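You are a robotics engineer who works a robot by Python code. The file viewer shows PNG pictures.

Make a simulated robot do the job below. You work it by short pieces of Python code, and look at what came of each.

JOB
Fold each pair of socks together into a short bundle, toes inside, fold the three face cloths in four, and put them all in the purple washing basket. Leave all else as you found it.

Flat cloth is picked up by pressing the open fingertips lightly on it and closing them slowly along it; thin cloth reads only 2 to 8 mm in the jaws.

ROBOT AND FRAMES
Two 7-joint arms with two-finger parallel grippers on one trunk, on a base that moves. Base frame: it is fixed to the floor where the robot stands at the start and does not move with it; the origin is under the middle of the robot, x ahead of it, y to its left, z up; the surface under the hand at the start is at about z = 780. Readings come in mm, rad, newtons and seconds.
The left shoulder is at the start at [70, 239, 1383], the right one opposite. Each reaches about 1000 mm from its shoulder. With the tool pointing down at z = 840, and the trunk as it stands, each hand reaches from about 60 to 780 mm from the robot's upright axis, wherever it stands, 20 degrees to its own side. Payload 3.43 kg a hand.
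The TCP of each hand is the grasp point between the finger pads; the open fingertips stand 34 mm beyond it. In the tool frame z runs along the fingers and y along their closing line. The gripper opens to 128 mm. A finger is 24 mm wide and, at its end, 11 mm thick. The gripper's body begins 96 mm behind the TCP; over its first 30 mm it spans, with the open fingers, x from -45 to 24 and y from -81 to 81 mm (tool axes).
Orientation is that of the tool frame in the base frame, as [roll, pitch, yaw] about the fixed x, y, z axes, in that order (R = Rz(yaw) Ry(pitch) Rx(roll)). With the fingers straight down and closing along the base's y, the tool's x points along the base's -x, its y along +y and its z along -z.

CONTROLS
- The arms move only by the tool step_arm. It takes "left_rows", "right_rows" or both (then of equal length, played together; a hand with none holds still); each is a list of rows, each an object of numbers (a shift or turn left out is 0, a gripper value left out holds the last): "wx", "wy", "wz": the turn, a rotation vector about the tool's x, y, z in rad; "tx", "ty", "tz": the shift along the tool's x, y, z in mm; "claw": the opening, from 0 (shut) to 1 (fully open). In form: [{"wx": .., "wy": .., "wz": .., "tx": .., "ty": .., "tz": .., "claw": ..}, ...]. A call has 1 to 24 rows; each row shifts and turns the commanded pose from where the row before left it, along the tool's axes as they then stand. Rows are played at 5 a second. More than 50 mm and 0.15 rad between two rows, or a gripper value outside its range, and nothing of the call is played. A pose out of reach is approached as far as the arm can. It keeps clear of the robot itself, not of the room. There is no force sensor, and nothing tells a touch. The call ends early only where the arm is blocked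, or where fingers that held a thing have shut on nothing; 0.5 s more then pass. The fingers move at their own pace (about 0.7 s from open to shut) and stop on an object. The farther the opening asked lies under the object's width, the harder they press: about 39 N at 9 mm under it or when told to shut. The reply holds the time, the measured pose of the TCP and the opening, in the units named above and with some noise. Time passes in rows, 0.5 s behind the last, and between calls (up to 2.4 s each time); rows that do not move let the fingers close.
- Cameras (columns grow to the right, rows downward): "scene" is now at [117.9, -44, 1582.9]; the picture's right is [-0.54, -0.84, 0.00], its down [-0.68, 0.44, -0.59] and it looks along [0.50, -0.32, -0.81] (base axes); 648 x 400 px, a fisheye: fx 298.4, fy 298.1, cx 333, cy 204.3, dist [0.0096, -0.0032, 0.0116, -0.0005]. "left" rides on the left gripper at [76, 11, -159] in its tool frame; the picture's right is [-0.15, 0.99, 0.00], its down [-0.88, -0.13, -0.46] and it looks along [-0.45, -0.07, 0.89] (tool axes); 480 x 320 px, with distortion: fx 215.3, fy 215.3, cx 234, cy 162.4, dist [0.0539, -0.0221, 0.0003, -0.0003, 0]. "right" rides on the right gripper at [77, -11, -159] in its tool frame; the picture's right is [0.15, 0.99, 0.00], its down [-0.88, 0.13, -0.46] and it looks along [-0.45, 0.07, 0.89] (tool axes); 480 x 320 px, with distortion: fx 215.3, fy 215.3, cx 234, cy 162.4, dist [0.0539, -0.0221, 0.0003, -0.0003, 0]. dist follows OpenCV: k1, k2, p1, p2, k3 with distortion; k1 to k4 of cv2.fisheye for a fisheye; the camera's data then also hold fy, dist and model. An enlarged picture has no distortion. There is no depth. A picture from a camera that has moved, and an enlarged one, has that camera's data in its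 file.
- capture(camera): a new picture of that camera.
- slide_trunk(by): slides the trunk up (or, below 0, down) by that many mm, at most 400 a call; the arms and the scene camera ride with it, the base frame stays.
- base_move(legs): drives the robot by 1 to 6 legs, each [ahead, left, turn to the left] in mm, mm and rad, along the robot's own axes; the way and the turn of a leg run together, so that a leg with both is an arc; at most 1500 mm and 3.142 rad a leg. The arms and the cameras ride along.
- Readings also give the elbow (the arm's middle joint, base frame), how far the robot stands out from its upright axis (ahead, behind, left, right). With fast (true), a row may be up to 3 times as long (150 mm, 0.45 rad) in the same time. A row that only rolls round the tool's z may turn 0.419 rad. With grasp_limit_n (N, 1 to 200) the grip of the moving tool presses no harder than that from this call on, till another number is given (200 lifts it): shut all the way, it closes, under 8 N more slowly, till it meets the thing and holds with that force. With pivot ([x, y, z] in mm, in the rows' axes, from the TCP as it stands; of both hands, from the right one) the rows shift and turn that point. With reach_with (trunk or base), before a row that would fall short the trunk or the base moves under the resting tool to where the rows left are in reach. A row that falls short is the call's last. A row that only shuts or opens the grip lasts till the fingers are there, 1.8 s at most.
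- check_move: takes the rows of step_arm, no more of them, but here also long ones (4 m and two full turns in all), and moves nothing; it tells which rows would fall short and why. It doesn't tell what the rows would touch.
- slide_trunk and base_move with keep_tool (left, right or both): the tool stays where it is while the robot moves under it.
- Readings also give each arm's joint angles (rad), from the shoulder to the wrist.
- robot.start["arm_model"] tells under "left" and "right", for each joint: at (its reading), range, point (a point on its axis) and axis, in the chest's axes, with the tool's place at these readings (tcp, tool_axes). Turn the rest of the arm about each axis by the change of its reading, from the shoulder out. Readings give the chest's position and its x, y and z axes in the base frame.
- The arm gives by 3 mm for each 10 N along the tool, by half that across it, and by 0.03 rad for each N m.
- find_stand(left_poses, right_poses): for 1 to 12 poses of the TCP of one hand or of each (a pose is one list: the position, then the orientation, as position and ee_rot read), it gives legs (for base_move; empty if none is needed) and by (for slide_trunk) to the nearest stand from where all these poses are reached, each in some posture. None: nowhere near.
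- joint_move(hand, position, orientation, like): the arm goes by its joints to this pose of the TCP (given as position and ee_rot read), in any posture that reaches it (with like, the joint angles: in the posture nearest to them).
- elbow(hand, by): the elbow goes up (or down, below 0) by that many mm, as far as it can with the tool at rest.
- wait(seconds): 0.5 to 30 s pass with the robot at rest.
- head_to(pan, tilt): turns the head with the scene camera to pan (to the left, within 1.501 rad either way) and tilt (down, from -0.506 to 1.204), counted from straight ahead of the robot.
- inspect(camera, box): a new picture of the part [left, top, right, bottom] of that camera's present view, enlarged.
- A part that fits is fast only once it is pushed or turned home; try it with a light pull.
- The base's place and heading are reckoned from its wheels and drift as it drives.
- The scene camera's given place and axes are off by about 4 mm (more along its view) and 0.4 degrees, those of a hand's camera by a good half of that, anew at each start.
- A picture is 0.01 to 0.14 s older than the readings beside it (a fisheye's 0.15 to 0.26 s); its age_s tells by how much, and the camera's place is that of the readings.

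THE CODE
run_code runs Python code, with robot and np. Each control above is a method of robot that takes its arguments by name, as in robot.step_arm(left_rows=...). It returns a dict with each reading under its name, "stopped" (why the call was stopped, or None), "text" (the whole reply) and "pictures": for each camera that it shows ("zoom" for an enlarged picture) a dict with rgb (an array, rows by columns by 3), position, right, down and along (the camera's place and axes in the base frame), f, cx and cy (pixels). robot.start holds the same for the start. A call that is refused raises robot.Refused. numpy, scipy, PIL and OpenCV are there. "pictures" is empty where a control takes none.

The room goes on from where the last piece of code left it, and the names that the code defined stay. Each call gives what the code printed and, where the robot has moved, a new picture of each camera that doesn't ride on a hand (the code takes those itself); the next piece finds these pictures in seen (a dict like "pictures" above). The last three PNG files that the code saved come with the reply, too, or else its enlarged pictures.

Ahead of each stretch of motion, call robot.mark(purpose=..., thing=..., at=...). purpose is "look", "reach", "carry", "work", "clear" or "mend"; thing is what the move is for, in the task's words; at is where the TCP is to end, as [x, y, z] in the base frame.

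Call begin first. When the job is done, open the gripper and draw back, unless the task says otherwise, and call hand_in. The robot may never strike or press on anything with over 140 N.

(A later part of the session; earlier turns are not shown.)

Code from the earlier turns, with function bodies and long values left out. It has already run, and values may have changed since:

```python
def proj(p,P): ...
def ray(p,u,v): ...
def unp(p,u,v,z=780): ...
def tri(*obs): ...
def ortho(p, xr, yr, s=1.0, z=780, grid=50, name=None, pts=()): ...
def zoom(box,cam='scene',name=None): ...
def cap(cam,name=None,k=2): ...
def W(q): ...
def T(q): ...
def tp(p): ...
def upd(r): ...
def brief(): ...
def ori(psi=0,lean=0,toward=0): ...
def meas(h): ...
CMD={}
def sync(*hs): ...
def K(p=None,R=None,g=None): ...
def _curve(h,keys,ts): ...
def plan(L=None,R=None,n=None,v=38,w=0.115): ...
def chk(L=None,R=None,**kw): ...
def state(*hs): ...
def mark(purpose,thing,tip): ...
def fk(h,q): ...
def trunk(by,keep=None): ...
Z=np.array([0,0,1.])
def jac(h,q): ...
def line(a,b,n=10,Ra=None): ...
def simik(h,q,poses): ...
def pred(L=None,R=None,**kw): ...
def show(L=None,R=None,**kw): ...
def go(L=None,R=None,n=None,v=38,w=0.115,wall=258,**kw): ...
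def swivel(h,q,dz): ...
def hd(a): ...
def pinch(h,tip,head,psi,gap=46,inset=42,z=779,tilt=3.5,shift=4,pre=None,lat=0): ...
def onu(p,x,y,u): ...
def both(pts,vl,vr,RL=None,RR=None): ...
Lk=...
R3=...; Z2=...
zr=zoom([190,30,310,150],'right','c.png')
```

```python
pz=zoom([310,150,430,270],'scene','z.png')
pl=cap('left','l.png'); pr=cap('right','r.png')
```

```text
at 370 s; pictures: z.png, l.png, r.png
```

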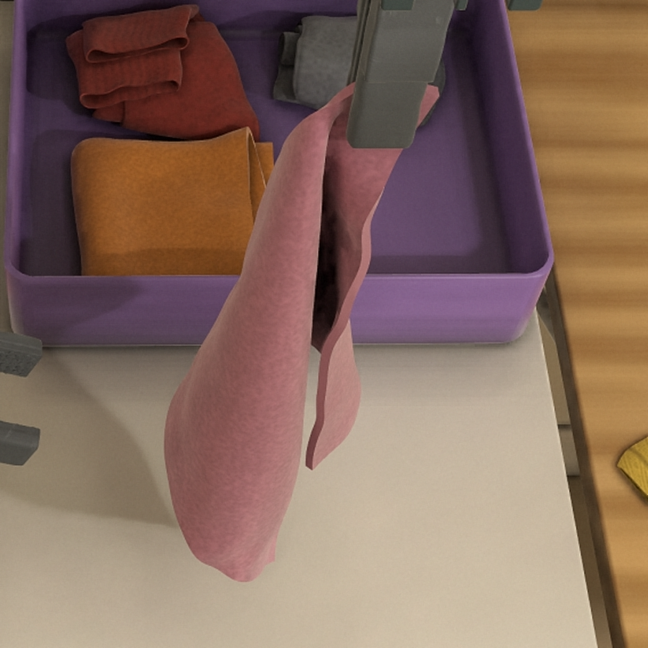

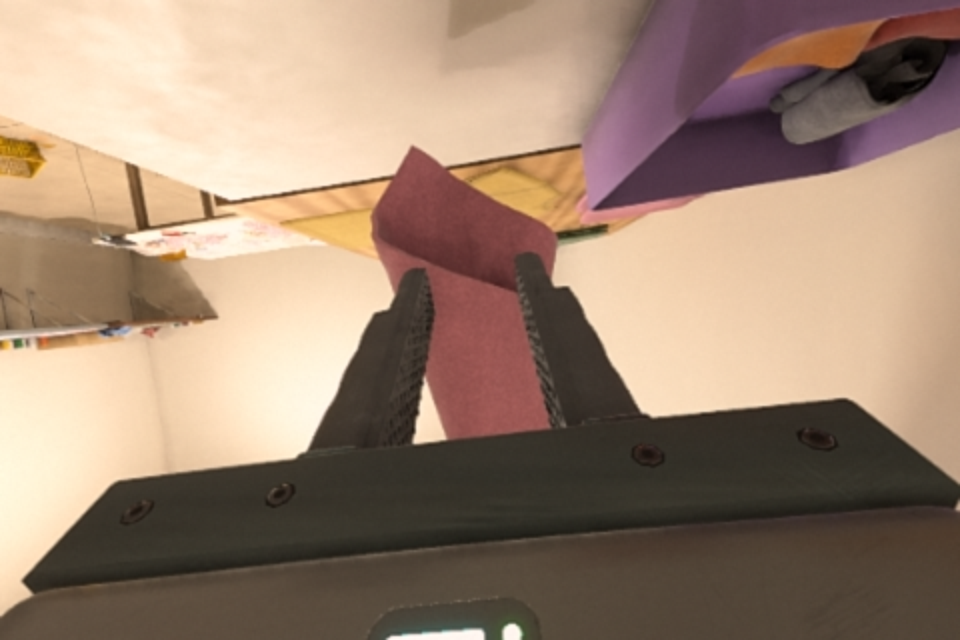

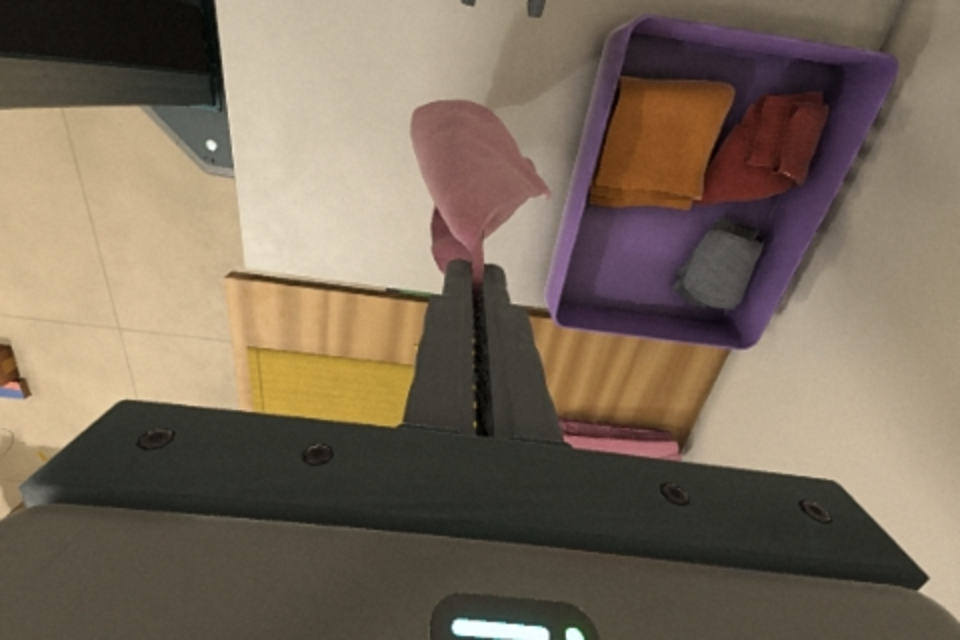

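```python
print(show(R=[K([615,-385,1160],ori(25))],n=[8]))
for z in (900,920,940): print(z,unp(tp(pr),548/2,195/2,z).round(), unp(tp(pr),415/2,115/2,z).round(),unp(tp(pr),470/2,100/2,z).round())
```

```text
right elbow v -692.0 -674.0 zmin 1557.0 end [ 543. -692. 1557.] q end [ 1.95  0.46 -2.03  2.03 -1.38  1.17 -2.13] |q|max [2.08 0.46 2.2  2.09 1.38 1.17 2.13]
rows 18 every row is in reach
True
900 [ 681. -383.  900.] [ 540. -330.  900.] [ 590. -310.  900.]
920 [ 677. -380.  920.] [ 542. -329.  920.] [ 590. -310.  920.]
940 [ 673. -376.  940.] [ 544. -328.  940.] [ 589. -310.  940.]
at 370 s; pictures: scene
```

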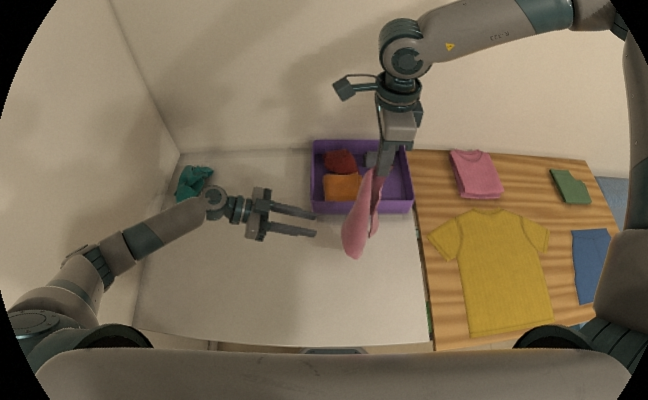

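```python
mark('work','pink face cloth',[635,-385,1160])
go(R=[K([635,-385,1160],ori(25))],w=0.13)
pz=zoom([300,150,420,270],'scene','z.png')
pl=cap('left','l.png'); pr=cap('right','r.png')
```

```text
right tip [ 633.7 -384.6 1160.3] err [-1.3  0.4  0.3] 0.004 gap 2.7 elb [ 546. -690. 1552.] q [ 1.94  0.45 -2.02  1.98 -1.37  1.19 -2.16]
 t 374.6 out [580.0, 300.0, 600.0, 480.0] chest 1422.2
at 376 s; pictures: scene, z.png, l.png, r.png
```

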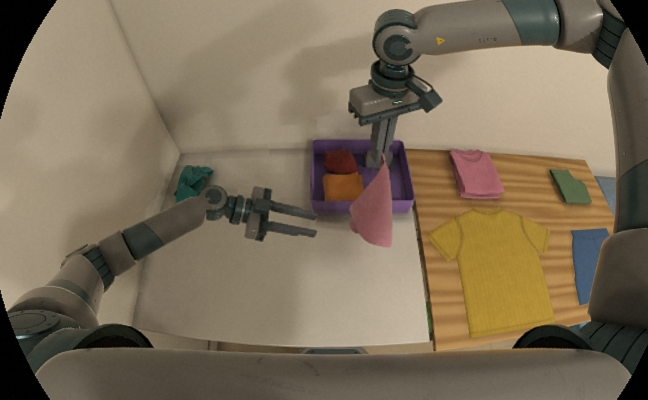

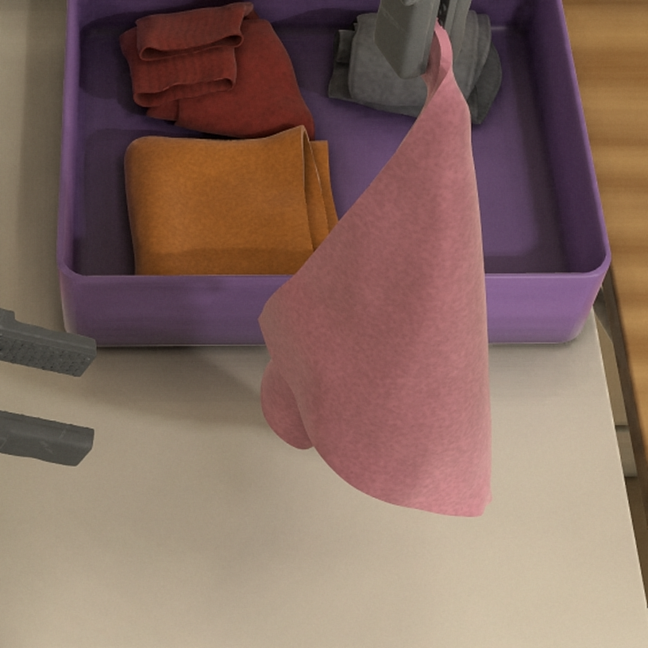

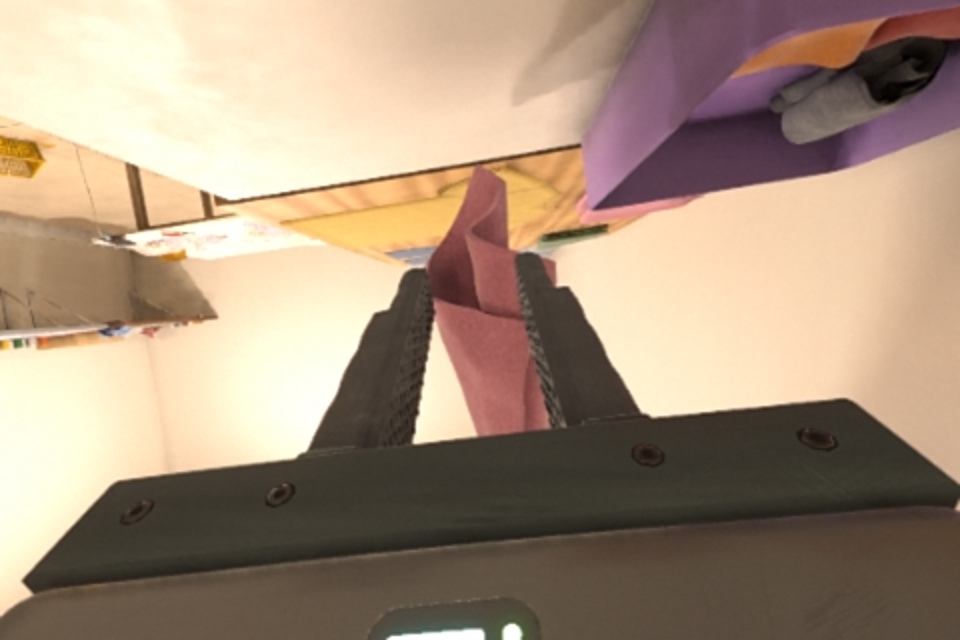

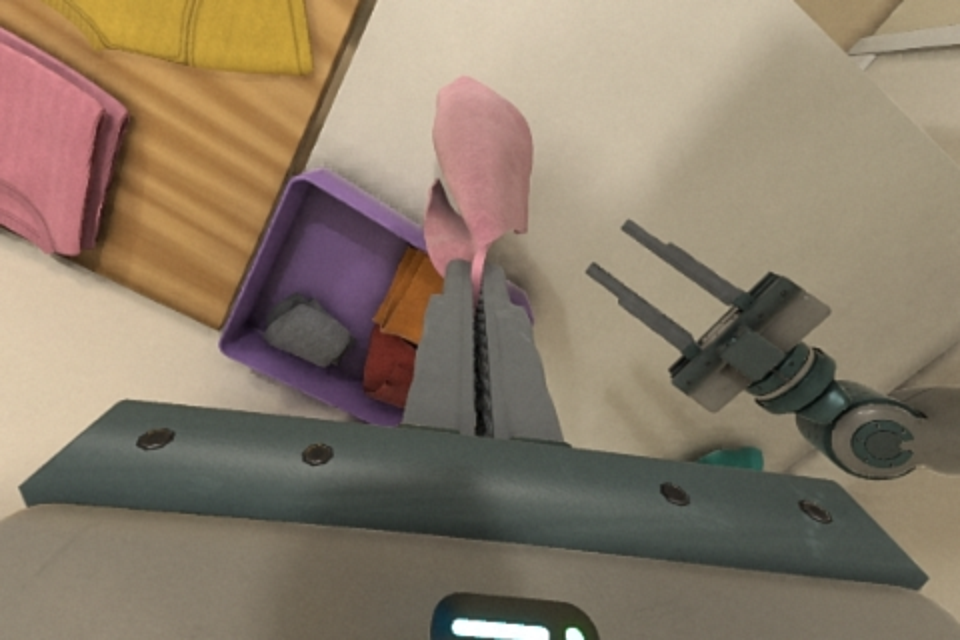

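```python
pz=zoom([330,185,400,255],'scene','z.png')
zl=zoom([200,75,310,225],'left','l.png'); zr=zoom([200,30,300,150],'right','r.png')
print(zl['rgb'].shape,zr['rgb'].shape)
```

```text
(320, 480, 3) (320, 480, 3)
at 376 s; pictures: z.png, l.png, r.png
```

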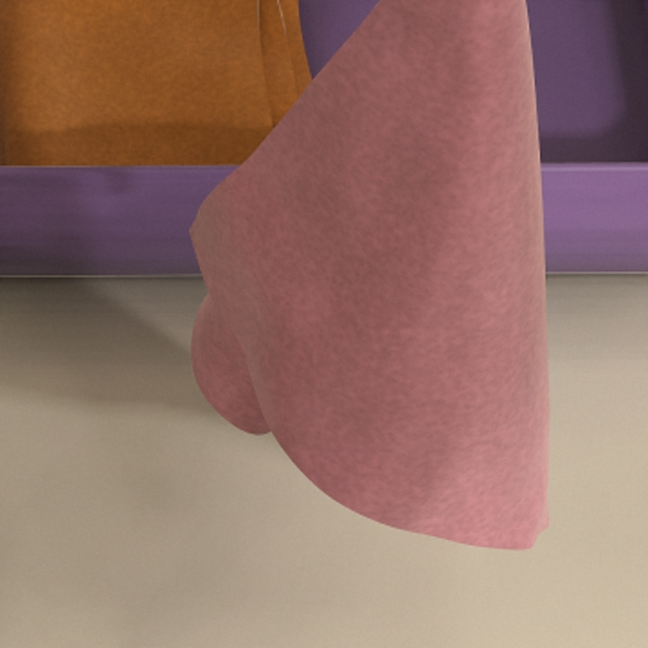

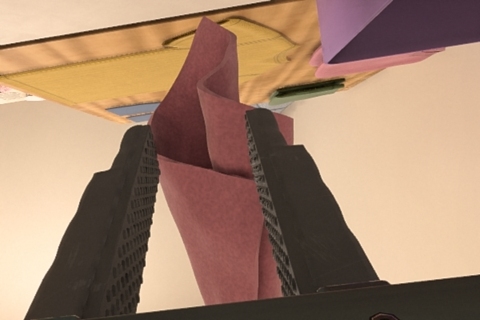

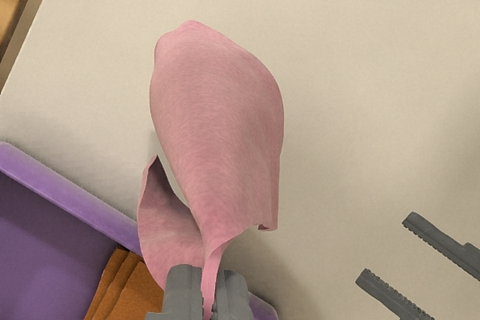

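```python
zr2=zoom([235,95,280,135],'right','r.png')
zl2=zoom([225,130,300,215],'left','l.png')
X,e=tri((tp(pz),190,232),(tp(zr),277,228)); print(X.round(),e)
print(proj(tp(zl),X), proj(tp(zl2),X),proj(tp(zr2),X))
for z in (900,920,940,960): print(z,unp(tp(zr),277,228,z).round(),unp(tp(zr),260,228,z).round(),unp(tp(zr),283,120,z).round(), unp(tp(pz),190,232,z).round())
```

```text
[ 624. -330.  975.] [3.0, 3.0]
[247.68685045 207.97331623] [224.91962661 160.52136672] [284.45260479 155.00197839]
900 [ 637. -308.  900.] [ 644. -319.  900.] [ 571. -351.  900.] [ 668. -337.  900.]
920 [ 634. -313.  920.] [ 641. -324.  920.] [ 571. -355.  920.] [ 656. -336.  920.]
940 [ 631. -318.  940.] [ 638. -328.  940.] [ 571. -358.  940.] [ 643. -334.  940.]
960 [ 628. -323.  960.] [ 634. -333.  960.] [ 571. -361.  960.] [ 631. -333.  960.]
at 376 s; pictures: r.png, l.png
```

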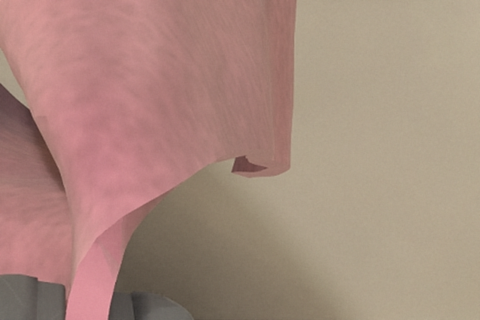

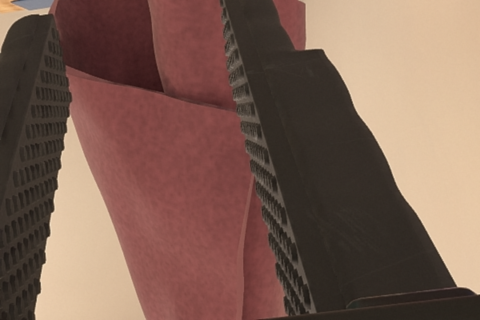

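```python
print(tri((tp(zl2),270,116),(tp(zr2),235,170)))
print(tri((tp(zl2),262,116),(tp(zr2),285,170)))
print(tri((tp(zl2),255,165),(tp(pz),190,232)))
print(tri((tp(zl2),262,116),(tp(pz),207,295)))
for z in (900,920,940,960,980):
    X=unp(tp(zr2),235,170,z); Y=unp(tp(zr2),288,168,z); W_=unp(tp(pz),190,232,z)
    print(z,X.round(),proj(tp(zl2),X).round(),proj(tp(pz),X).round(),'|',Y.round(),proj(tp(zl2),Y).round(),proj(tp(pz),Y).round(),'|',W_.round(),proj(tp(zr2),W_).round(),proj(tp(zl2),W_).round())
```

```text
(array([ 638.802714  , -333.00593653,  960.79010394]), [3.6, 3.6])
(array([ 633.86944899, -322.92756139,  959.58909625]), [4.8, 4.8])
(array([ 629.26351401, -331.39285172,  974.85625515]), [6.3, 6.3])
(array([ 627.51481948, -336.9279457 ,  954.27046364]), [14.2, 14.2])
900 [ 645. -319.  900.] [260. -63.] [141. 288.] | [ 637. -308.  900.] [238. -65.] [108. 309.] | [ 668. -337.  900.] [132. 205.] [318. -64.]
920 [ 642. -324.  920.] [256.  -1.] [157. 267.] | [ 634. -313.  920.] [236.  -1.] [125. 287.] | [ 656. -336.  920.] [167. 190.] [291.  -4.]
940 [ 639. -329.  940.] [253.  58.] [173. 244.] | [ 631. -318.  940.] [234.  60.] [142. 264.] | [ 643. -334.  940.] [205. 174.] [265.  56.]
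960 [ 635. -333.  960.] [250. 114.] [191. 221.] | [ 628. -323.  960.] [232. 119.] [160. 240.] | [ 631. -333.  960.] [247. 156.] [238. 116.]
980 [ 632. -338.  980.] [247. 169.] [209. 196.] | [ 625. -329.  980.] [230. 174.] [180. 214.] | [ 619. -332.  980.] [294. 136.] [212. 176.]
at 376 s; pictures: none, as the robot has not moved
```

```python
am=robot.start['arm_model']
print([np.round(j['range'],2).tolist() for j in am['left']['joints']] if 'joints' in am['left'] else am['left'].keys())
for u in (560,480):
  for tw in (65,50,35):
    print(u,tw); show(L=[K(np.array([u,-333,975.])+60*hd(tw),ori(tw-180,66,tw)),K(np.array([u,-333,975.])-15*hd(tw))])
for u in (560,480):
    show(R=[K([u+20,-385,1160],ori(65))])
```

```text
dict_keys(['at', 'range', 'point', 'axis', 'slides', 'tcp', 'tool_axes'])
560 65
left elbow v 136.0 213.0 zmin 1147.0 end [ 446.  136. 1147.] q end [ 0.76  0.52 -1.24  1.56  2.04 -1.04 -1.46] |q|max [0.77 0.72 1.24 1.61 2.12 1.17 1.58]
rows 6 every row is in reach
560 50
left elbow v 87.0 214.0 zmin 1149.0 end [ 481.   87. 1157.] q end [ 0.84  0.39 -1.26  1.35  2.09 -1.33 -1.63] |q|max [0.89 0.73 1.26 1.61 2.15 1.47 1.75]
rows 9 every row is in reach
560 35
left elbow v 5.0 213.0 zmin 1148.0 end [ 511.   28. 1171.] q end [ 0.92  0.25 -1.3   1.13  2.1  -1.59 -1.79] |q|max [0.99 0.72 1.3  1.61 2.15 1.75 1.97]
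rows 11 every row is in reach
480 65
left elbow v 169.0 220.0 zmin 1140.0 end [ 412.  169. 1140.] q end [ 0.68  0.6  -1.29  1.81  1.92 -0.9  -1.34] |q|max [0.68 0.75 1.29 1.81 2.08 1.02 1.51]
rows 6 every row is in reach
480 50
left elbow v 126.0 217.0 zmin 1143.0 end [ 447.  126. 1143.] q end [ 0.76  0.49 -1.3   1.63  2.02 -1.18 -1.51] |q|max [0.8  0.74 1.3  1.63 2.12 1.32 1.65]
rows 9 every row is in reach
480 35
left elbow v 75.0 216.0 zmin 1148.0 end [ 480.   75. 1151.] q end [ 0.83  0.37 -1.33  1.46  2.06 -1.44 -1.65] |q|max [0.9  0.73 1.33 1.62 2.13 1.59 1.8 ]
rows 11 every row is in reach
right elbow v -701.0 -691.0 zmin 1549.0 end [ 542. -701. 1549.] q end [ 1.93  0.49 -1.98  2.14 -1.42  1.2  -2.71] |q|max [1.93 0.49 2.02 2.14 1.42 1.2  2.71]
rows 7 every row is in reach
right elbow v -699.0 -692.0 zmin 1553.0 end [ 540. -694. 1562.] q end [ 1.96  0.47 -1.98  2.38 -1.48  1.17 -2.46] |q|max [1.96 0.48 2.02 2.38 1.48 1.19 2.46]
rows 7 every row is in reach
at 376 s; pictures: scene
```

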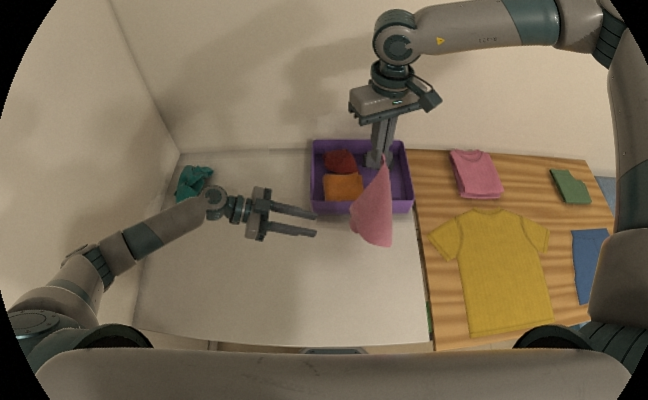

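```python
Lk=[K([580,-268,1003],ori(55-180,66,55),44)]; Rk=[K([560,-385,1160],ori(75))]
if show(Lk,Rk,n=[10]):
    mark('reach','pink face cloth',[580,-268,1003])
    go(L=Lk,R=Rk,n=[10])
    pz=zoom([300,165,420,285],'scene','z.png')
    pl=cap('left','l.png'); pr=cap('right','r.png')
```

```text
left elbow v 149.0 220.0 zmin 1149.0 end [ 466.  149. 1179.] q end [ 0.85  0.55 -1.2   1.41  2.16 -1.35 -1.63] |q|max [0.85 0.74 1.2  1.64 2.16 1.35 1.63]
right elbow v -706.0 -691.0 zmin 1537.0 end [ 543. -706. 1537.] q end [ 1.89  0.5  -1.93  2.2  -1.45  1.25 -2.82] |q|max [1.93 0.5  2.02 2.2  1.45 1.25 2.82]
rows 10 every row is in reach
left tip [ 581.6 -269.1 1002.1] err [ 1.6 -1.1 -0.9] 0.01 gap 42.6 elb [ 462.  147. 1179.] q [ 0.84  0.55 -1.19  1.41  2.15 -1.35 -1.63]
right tip [ 559.  -384.8 1159.8] err [-1.   0.2 -0.2] 0.006 gap 2.7 elb [ 541. -702. 1550.] q [ 1.93  0.48 -1.98  2.21 -1.45  1.2  -2.8 ]
 t 378.7 out [680.0, 300.0, 520.0, 490.0] chest 1422.5
at 379 s; pictures: scene, z.png, l.png, r.png
```

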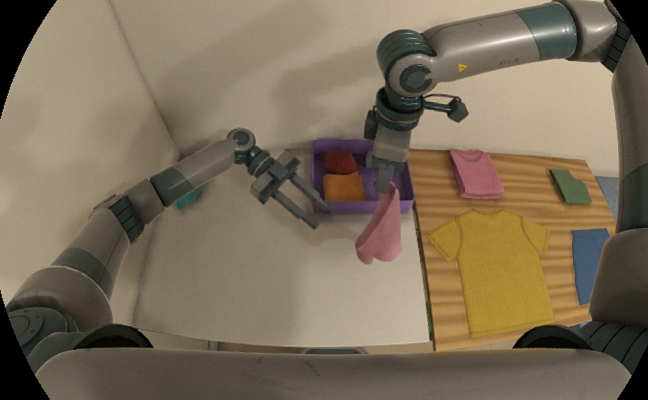

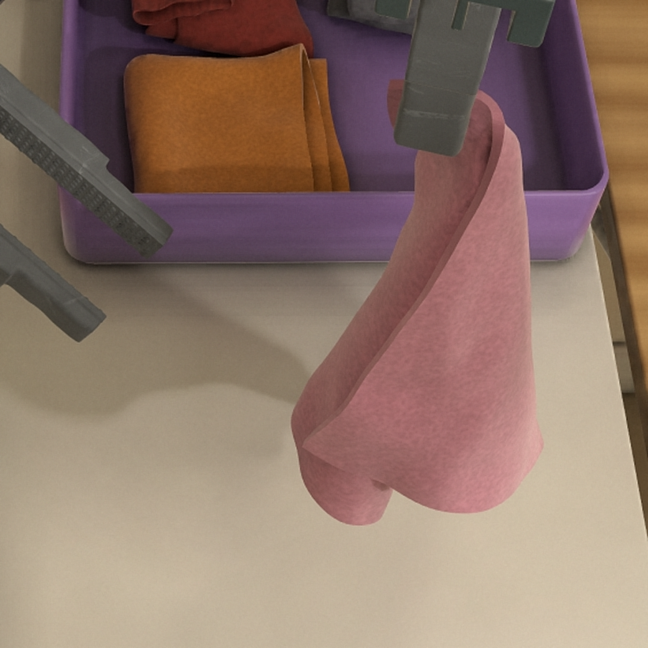

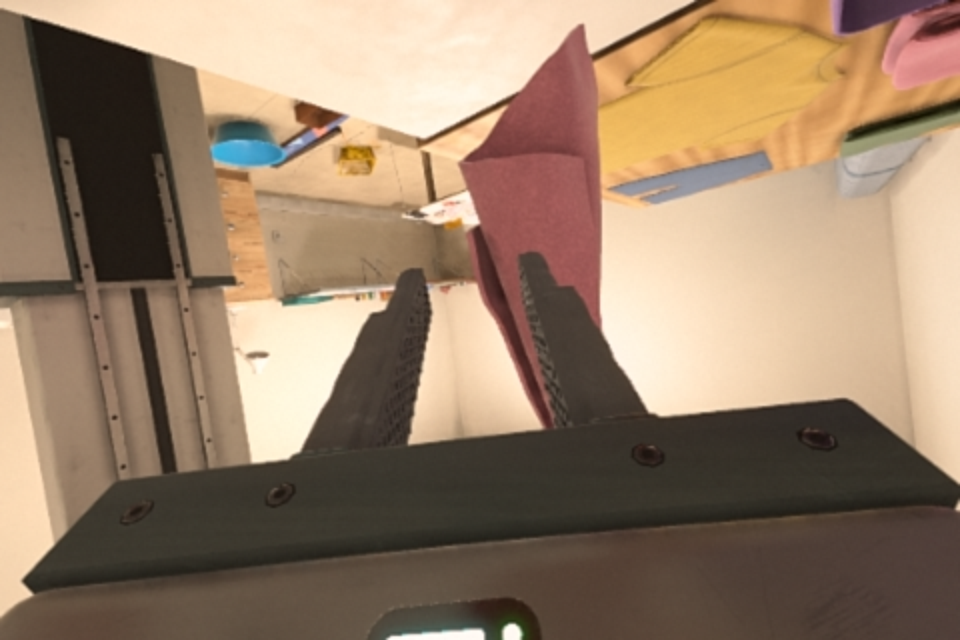

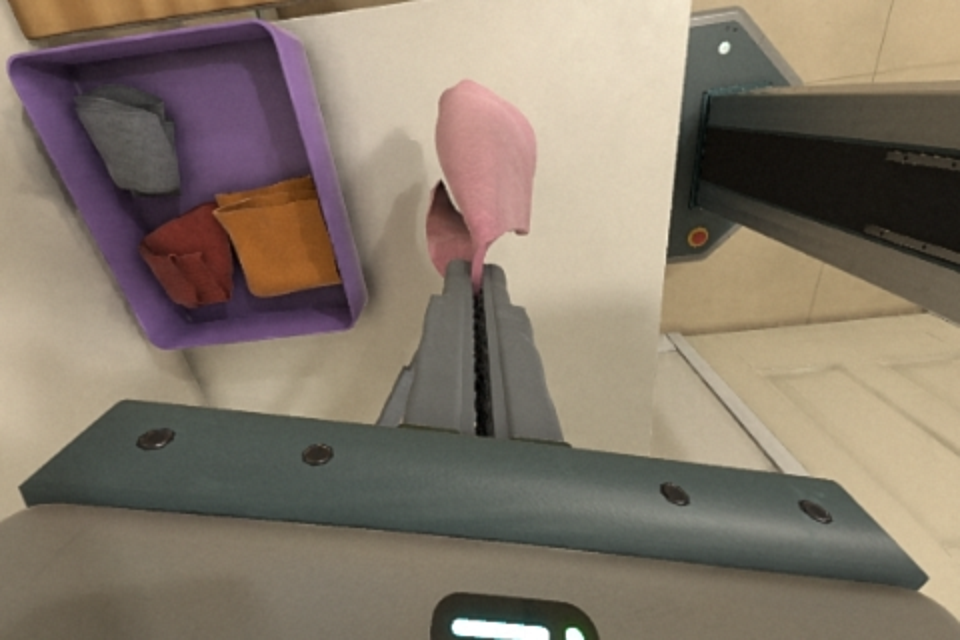

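```python
pz=zoom([345,225,395,275],'scene','z.png')
zl=zoom([205,65,305,175],'left','l.png'); zr=zoom([205,70,285,140],'right','r.png')
print(tri((tp(pl),470/2,230/2),(tp(pr),510/2,231/2)))
```

```text
(array([ 524.84754791, -352.76755257,  959.37831194]), [0.0, 0.0])
at 379 s; pictures: z.png, l.png, r.png
```

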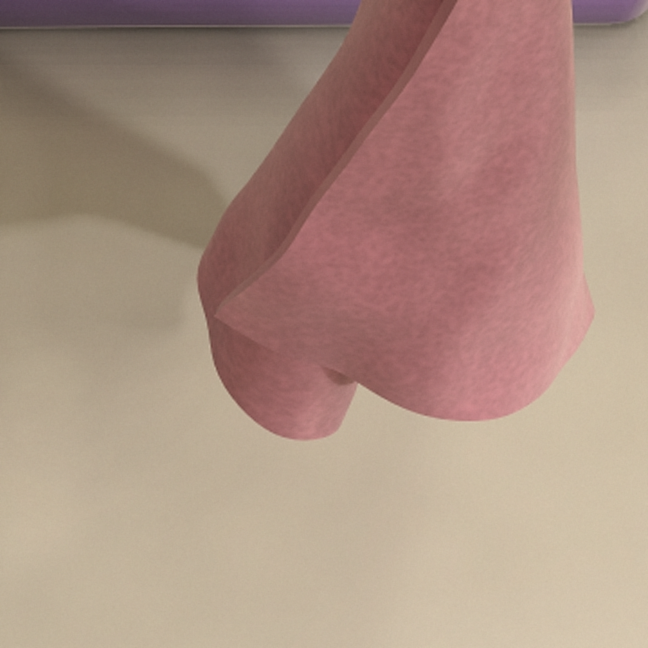

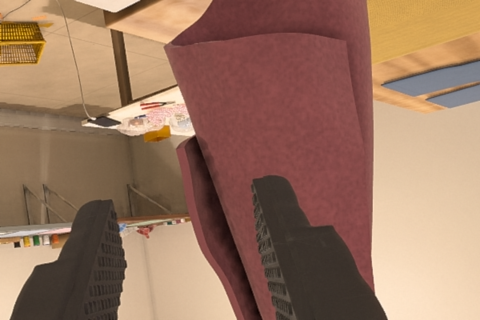

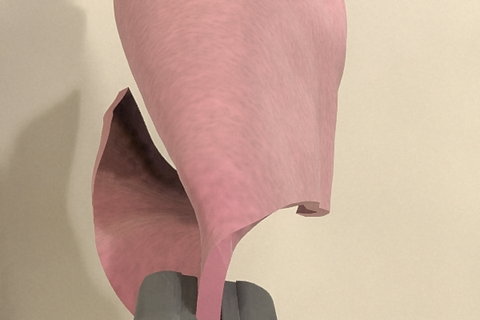

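```python
A,e=tri((tp(zl),181,146),(tp(zr),326,212)); print('A',A.round(),e, tri((tp(zl),181,146),(tp(pz),217,316)))
print('bulge bottom',tri((tp(zl),166,45),(tp(zr),298,212)), tri((tp(zl),166,45),(tp(pz),197,278)))
# edge AB points
for (x,y) in ((183,147),(190,180),(197,225),(222,280),(243,318)):
    o,d=ray(tp(zl),x,y); 
    out=[]
    for t in (230,250,270,290,310):
        X=o+t*d; out.append((X.round().tolist(),proj(tp(pz),X-[6,0,0]).round().tolist()))
    print((x,y)); [print('   ',q) for q in out]
```

```text
A [ 515. -354.  961.] [7.1, 7.1] (array([ 520.21851177, -352.57655731,  958.38932112]), [3.6, 3.6])
bulge bottom (array([ 523.04601385, -342.1044338 ,  915.60774684]), [7.1, 7.1]) (array([ 540.25355914, -342.7372582 ,  920.24832307]), [7.8, 7.8])
(183, 147)
    ([574.0, -287.0, 974.0], [4.0, 138.0])
    ([562.0, -303.0, 971.0], [57.0, 178.0])
    ([550.0, -319.0, 968.0], [111.0, 219.0])
    ([539.0, -335.0, 964.0], [165.0, 259.0])
    ([527.0, -351.0, 961.0], [219.0, 300.0])
(190, 180)
    ([574.0, -289.0, 986.0], [10.0, 121.0])
    ([562.0, -305.0, 984.0], [64.0, 160.0])
    ([550.0, -321.0, 981.0], [119.0, 199.0])
    ([538.0, -337.0, 979.0], [175.0, 239.0])
    ([526.0, -353.0, 977.0], [232.0, 279.0])
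(197, 225)
    ([573.0, -290.0, 1002.0], [14.0, 96.0])
    ([561.0, -306.0, 1001.0], [70.0, 133.0])
    ([549.0, -323.0, 1001.0], [127.0, 171.0])
    ([538.0, -339.0, 1000.0], [184.0, 209.0])
    ([526.0, -355.0, 999.0], [243.0, 248.0])
(222, 280)
    ([578.0, -294.0, 1023.0], [26.0, 44.0])
    ([567.0, -310.0, 1024.0], [85.0, 77.0])
    ([555.0, -327.0, 1025.0], [144.0, 111.0])
    ([544.0, -343.0, 1026.0], [205.0, 145.0])
    ([533.0, -360.0, 1027.0], [268.0, 181.0])
(243, 318)
    ([584.0, -296.0, 1038.0], [34.0, 1.0])
    ([573.0, -313.0, 1040.0], [94.0, 31.0])
    ([562.0, -329.0, 1042.0], [156.0, 61.0])
    ([551.0, -346.0, 1045.0], [219.0, 91.0])
    ([540.0, -362.0, 1047.0], [283.0, 123.0])
at 379 s; pictures: none, as the robot has not moved
```

```python
tw=60; fdir=-(np.sin(np.radians(66))*hd(tw)+np.cos(np.radians(66))*Z)
E=np.array([522,-358,978.]); c=E-10*hd(tw-90)
mark('reach','pink face cloth',c-22*fdir)
go(L=[K(c-22*fdir,ori(tw-180,66,tw),30),K()],n=[5,1])
pz=zoom([325,205,395,275],'scene','z.png')
zl=zoom([190,85,290,185],'left','l.png'); zr=zoom([205,70,305,160],'right','r.png')
```

```text
left tip [ 525.3 -337.   985.1] err [ 1.9 -1.4 -1.8] 0.006 gap 29.6 elb [ 441.  143. 1152.] q [ 0.76  0.54 -1.24  1.62  2.03 -1.09 -1.47]
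 t 380.7 out [610.0, 300.0, 520.0, 490.0] chest 1423.0
at 381 s; pictures: scene, z.png, l.png, r.png
```

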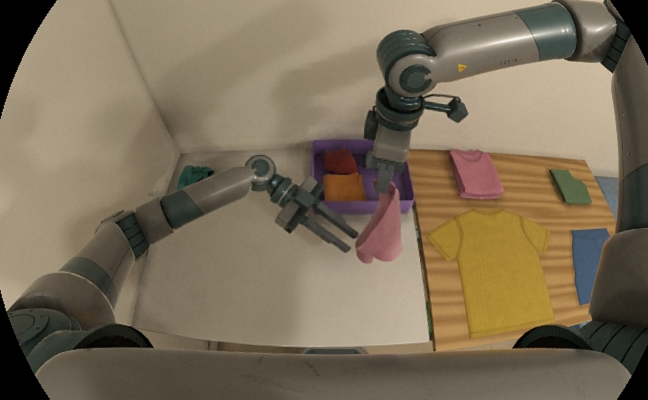

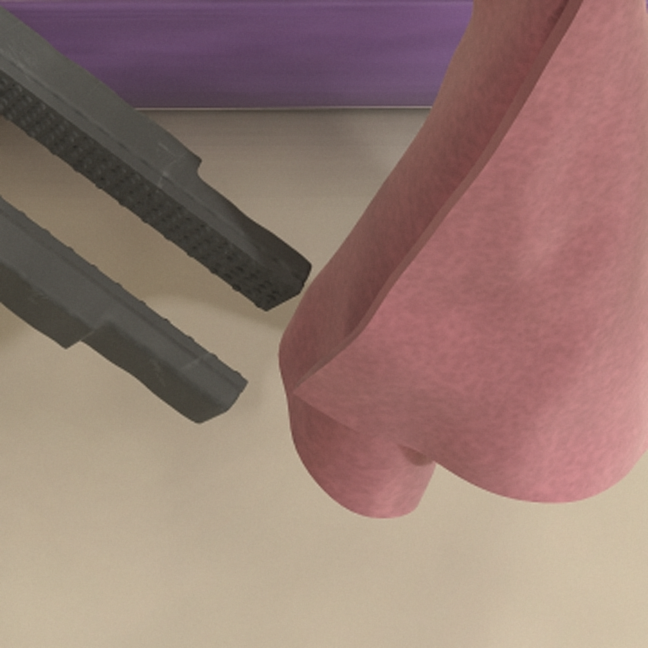

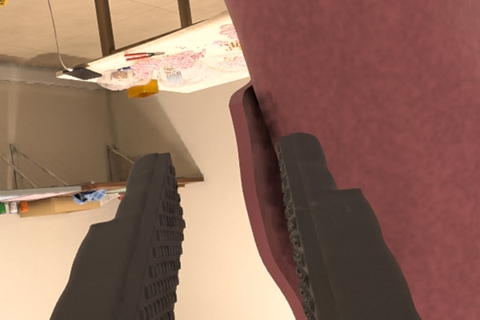

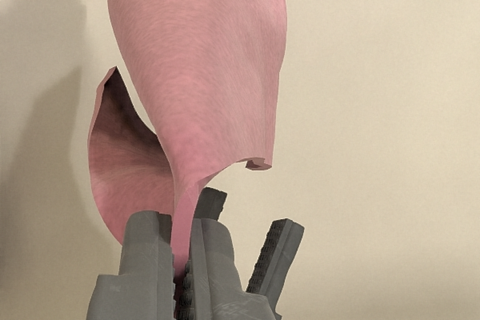

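```python
c2=c-1.0*hd(tw-90)+25*fdir
mark('reach','pink face cloth',c2)
go(L=[K(c2),K()],n=[6,1])
pz=zoom([335,215,405,285],'scene','z.png')
zl=zoom([190,85,290,185],'left','l.png'); zr=zoom([205,60,305,150],'right','r.png')
```

```text
left tip [ 503.9 -373.6  965.6] err [ 2.8 -1.3 -2.2] 0.007 gap 29.6 elb [ 441.  121. 1137.] q [ 0.74  0.49 -1.29  1.62  1.98 -1.02 -1.44]
 t 382.5 out [590.0, 300.0, 490.0, 490.0] chest 1422.1
at 384 s; pictures: scene, z.png, l.png, r.png
```

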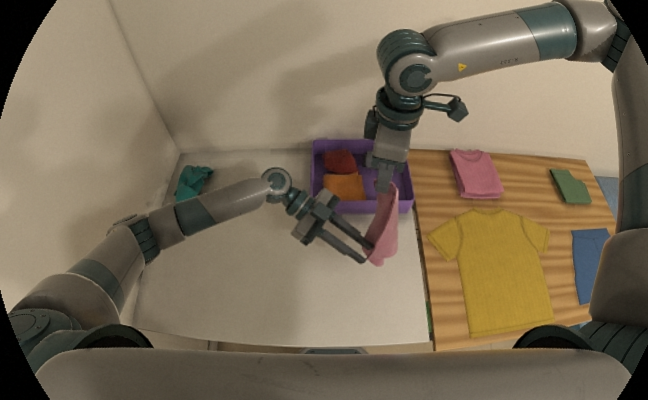

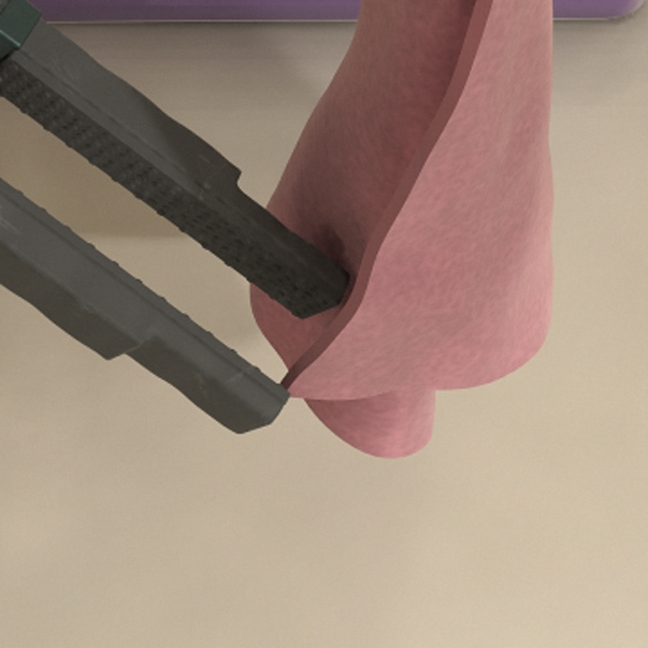

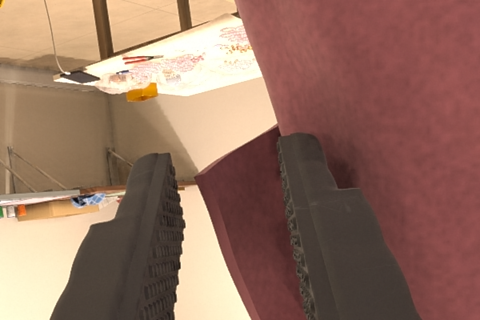

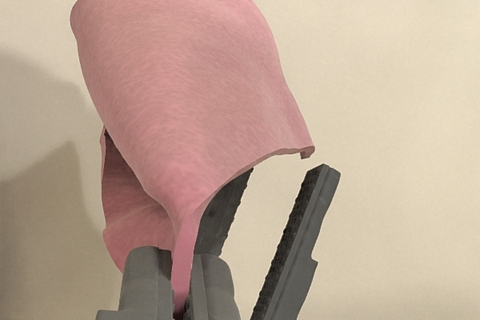

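```python
A,e=tri((tp(zl),197,177),(tp(zr),306,154)); print('A',A.round(),e, tri((tp(zl),197,177),(tp(pz),285,392)),tri((tp(zr),306,154),(tp(pz),285,392)))
m,Rm=meas('left'); print(m, Rm.round(2))
yl=Rm[:,1]; print('fingers',m+15*yl,m-15*yl)
# lower edge AD: scene pts
for (x,y) in ((285,395),(330,398),(400,393),(480,385),(540,360)):
    print((x,y),[ (unp(tp(pz),x,y,z)+[6,0,0]).round().tolist() for z in (930,945,960)])
for (x,y) in ((313,150),(295,105),(275,50),(245,0)):
    print((x,y),[ (unp(tp(zr),x,y,z)).round().tolist() for z in (930,945,960)])
for (x,y) in ((275,128),(235,150)):
    o,d=ray(tp(zl),x,y); print([(o+t*d).round().tolist() for t in (220,240,260,280)])
print('AB'); 
for (x,y) in ((280,152),(255,165),(225,185)):
    print((x,y),[ (unp(tp(zr),x,y,z)).round().tolist() for z in (980,1010,1040,1070)])
for (x,y) in ((345,325),(372,260),(410,180)):
    print((x,y),[ (unp(tp(pz),x,y,z)+[6,0,0]).round().tolist() for z in (980,1010,1040,1070)])
```

```text
A [ 493. -373.  963.] [2.3, 2.3] (array([ 493.18063345, -371.64503652,  961.23443164]), [3.0, 3.0]) (array([ 490.92924735, -370.34918723,  959.68708457]), [0.3, 0.3])
[ 503.86745736 -373.55108022  965.64947691] [[ 0.2   0.87 -0.45]
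 [ 0.36 -0.49 -0.79]
 [-0.91  0.   -0.41]]
fingers [ 516.90189029 -380.97422439  965.67158851] [ 490.83302444 -366.12793605  965.62736532]
(285, 395) [[508.0, -374.0, 930.0], [502.0, -372.0, 945.0], [496.0, -370.0, 960.0]]
(330, 398) [[507.0, -387.0, 930.0], [501.0, -385.0, 945.0], [495.0, -383.0, 960.0]]
(400, 393) [[509.0, -408.0, 930.0], [503.0, -406.0, 945.0], [497.0, -403.0, 960.0]]
(480, 385) [[511.0, -433.0, 930.0], [505.0, -430.0, 945.0], [499.0, -426.0, 960.0]]
(540, 360) [[519.0, -452.0, 930.0], [513.0, -448.0, 945.0], [507.0, -445.0, 960.0]]
(313, 150) [[483.0, -366.0, 930.0], [485.0, -369.0, 945.0], [487.0, -372.0, 960.0]]
(295, 105) [[491.0, -390.0, 930.0], [493.0, -392.0, 945.0], [495.0, -395.0, 960.0]]
(275, 50) [[500.0, -418.0, 930.0], [502.0, -420.0, 945.0], [504.0, -421.0, 960.0]]
(245, 0) [[514.0, -443.0, 930.0], [515.0, -443.0, 945.0], [516.0, -444.0, 960.0]]
[[514.0, -392.0, 950.0], [505.0, -410.0, 948.0], [496.0, -427.0, 946.0], [486.0, -445.0, 944.0]]
[[502.0, -386.0, 955.0], [492.0, -403.0, 953.0], [482.0, -420.0, 952.0], [471.0, -437.0, 950.0]]
AB
(280, 152) [[506.0, -378.0, 980.0], [509.0, -384.0, 1010.0], [513.0, -391.0, 1040.0], [516.0, -398.0, 1070.0]]
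(255, 165) [[518.0, -373.0, 980.0], [521.0, -380.0, 1010.0], [523.0, -387.0, 1040.0], [526.0, -394.0, 1070.0]]
(225, 185) [[533.0, -365.0, 980.0], [534.0, -373.0, 1010.0], [536.0, -380.0, 1040.0], [537.0, -388.0, 1070.0]]
(345, 325) [[509.0, -386.0, 980.0], [496.0, -381.0, 1010.0], [483.0, -377.0, 1040.0], [470.0, -373.0, 1070.0]]
(372, 260) [[529.0, -395.0, 980.0], [515.0, -390.0, 1010.0], [501.0, -385.0, 1040.0], [487.0, -381.0, 1070.0]]
(410, 180) [[555.0, -408.0, 980.0], [540.0, -403.0, 1010.0], [525.0, -397.0, 1040.0], [509.0, -392.0, 1070.0]]
at 384 s; pictures: none, as the robot has not moved
```

```python
def farpose(F,tw,g): return K(np.array(F,float)-g/2*hd(tw-90),ori(tw-180,66,tw),g)
F0=CMD['left'][0]+15*hd(-30); print(F0)
Lk=[farpose(F0,66,54),farpose([510,-384,970],92,54),farpose([501,-394,971],96,44),K()]
if show(Lk,n=[2,4,3,1]):
    mark('reach','pink face cloth',Lk[2][0])
    go(L=Lk,n=[2,4,3,1])
    pz=zoom([335,215,405,285],'scene','z.png')
    zl=zoom([190,85,290,185],'left','l.png'); zr=zoom([205,60,305,150],'right','r.png')
```

```text
[ 514.04478339 -379.77883935  967.83158392]
left elbow v 134.0 183.0 zmin 1088.0 end [ 335.  167. 1088.] q end [ 0.43  0.6  -1.23  2.08  0.95 -0.52 -0.39] |q|max [0.72 0.65 1.37 2.08 1.96 0.97 1.39]
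rows 10 every row is in reach
left tip [ 481.5 -397.3  968. ] err [ 2.4 -1.  -3. ] 0.009 gap 43.0 elb [ 333.  165. 1090.] q [ 0.43  0.6  -1.24  2.07  0.95 -0.5  -0.4 ]
 t 386.4 out [530.0, 300.0, 530.0, 490.0] chest 1422.5
at 388 s; pictures: scene, z.png, l.png, r.png
```

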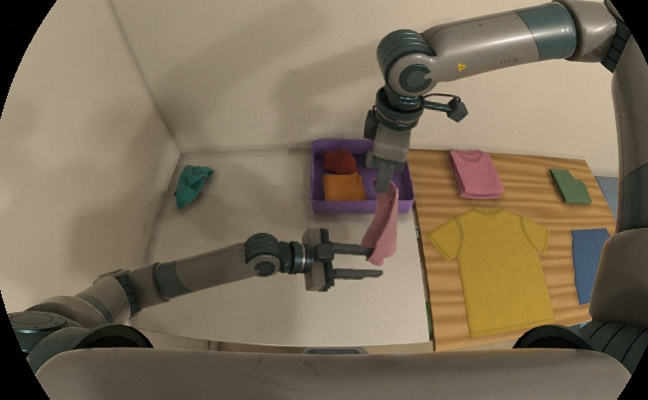

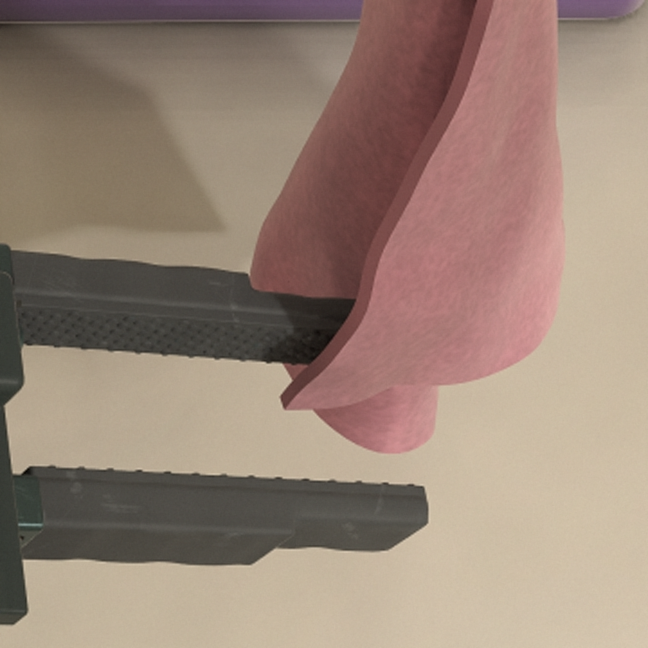

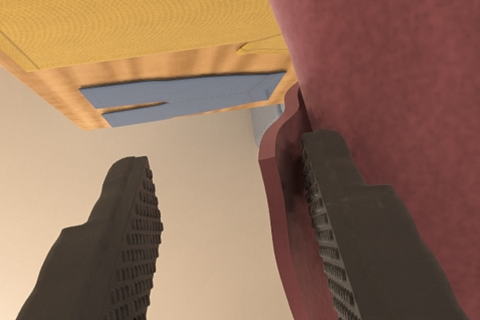

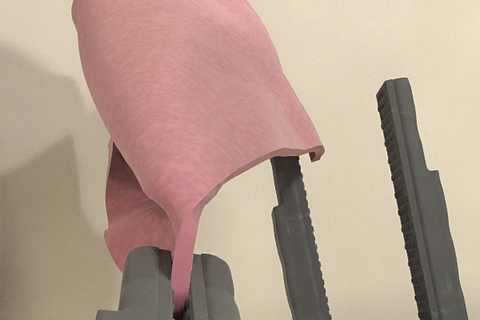

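```python
mark('work','pink face cloth',[494,-398,968])
go(L=[K([490,-398,969],None,14),K([494,-398,969],None,0),K()],n=[3,2,1])
pz=zoom([335,215,405,285],'scene','z.png')
zl=zoom([190,85,290,185],'left','l.png'); zr=zoom([205,60,305,150],'right','r.png')
```

```text
left tip [ 496.8 -399.3  966.4] err [ 2.8 -1.3 -2.6] 0.008 gap 2.9 elb [ 347.  162. 1095.] q [ 0.47  0.59 -1.25  2.03  1.   -0.48 -0.42]
 t 389.9 out [530.0, 300.0, 530.0, 490.0] chest 1422.5
at 392 s; pictures: scene, z.png, l.png, r.png
```

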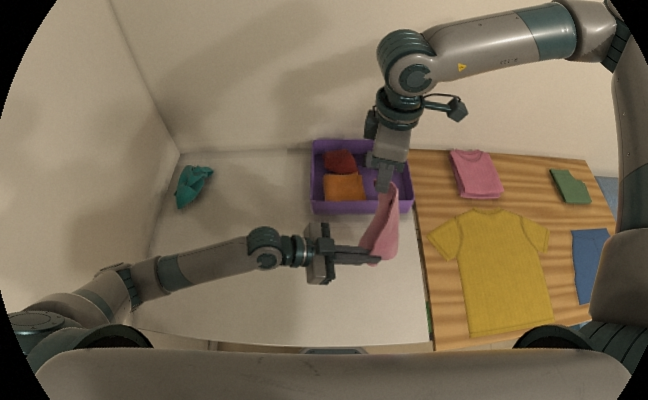

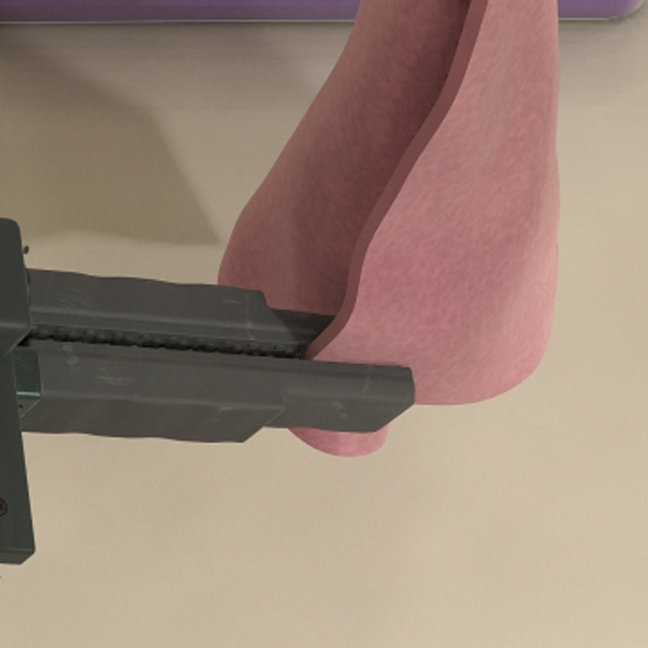

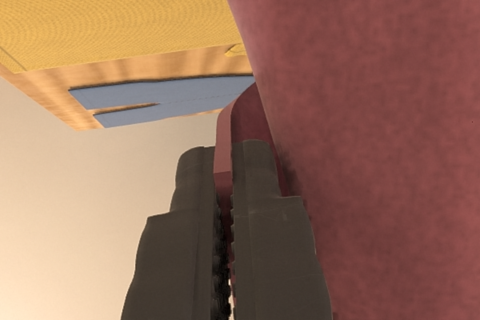

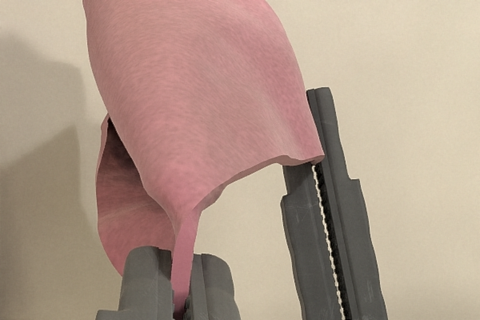

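```python
Lk=[K([497,-320,985],ori(-86,55,94)),K([500,-225,1050],ori(-88,25,92)),K([510,-174,1105],ori(-90))]
Rk=[K([545,-392,1160],ori(20)),K([525,-402,1145],ori(-38)),K([510,-408,1105],ori(-90))]
show(Lk,Rk,n=[8,8,8],w=0.135)
```

```text
left elbow v 156.0 232.0 zmin 1098.0 end [ 531.  156. 1310.] q end [ 1.25  0.57 -1.35  2.36  1.41 -1.79  0.17] |q|max [1.25 0.78 1.35 2.4  1.41 1.79 0.4 ]
right elbow v -704.0 -699.0 zmin 1545.0 end [ 544. -699. 1545.] q end [ 1.93  0.48 -2.16  2.36 -1.63  1.06  0.24] |q|max [2.   0.49 2.16 2.36 1.63 1.2  2.75]
rows 24 every row is in reach
at 392 s; pictures: scene
```

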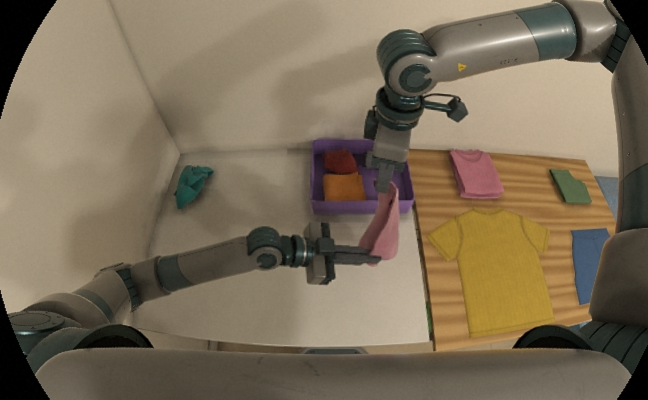

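```python
Lk[-1]=K([505,-174,1085],ori(-90)); Rk[-1]=K([505,-408,1085],ori(-90)); Rk[1]=K([522,-402,1135],ori(-38)); Lk[1]=K([500,-225,1040],ori(-88,25,92))
mark('work','pink face cloth',[505,-174,1085])
go(L=Lk,R=Rk,n=[8,8,8],w=0.135)
pz=zoom([255,180,415,340],'scene','z.png')
pl=cap('left','l.png'); pr=cap('right','r.png')
```

```text
left tip [ 506.1 -175.7 1082.7] err [ 1.1 -1.7 -2.3] 0.008 gap 2.9 elb [ 525.  157. 1301.] q [ 1.23  0.58 -1.41  2.37  1.34 -1.75  0.18]
right tip [ 504.1 -408.  1085. ] err [-0.9  0.   0. ] 0.004 gap 2.7 elb [ 552. -700. 1520.] q [ 1.86  0.47 -2.15  2.37 -1.71  1.08  0.3 ]
 t 396.9 out [520.0, 300.0, 520.0, 490.0] chest 1422.8
at 398 s; pictures: scene, z.png, l.png, r.png
```

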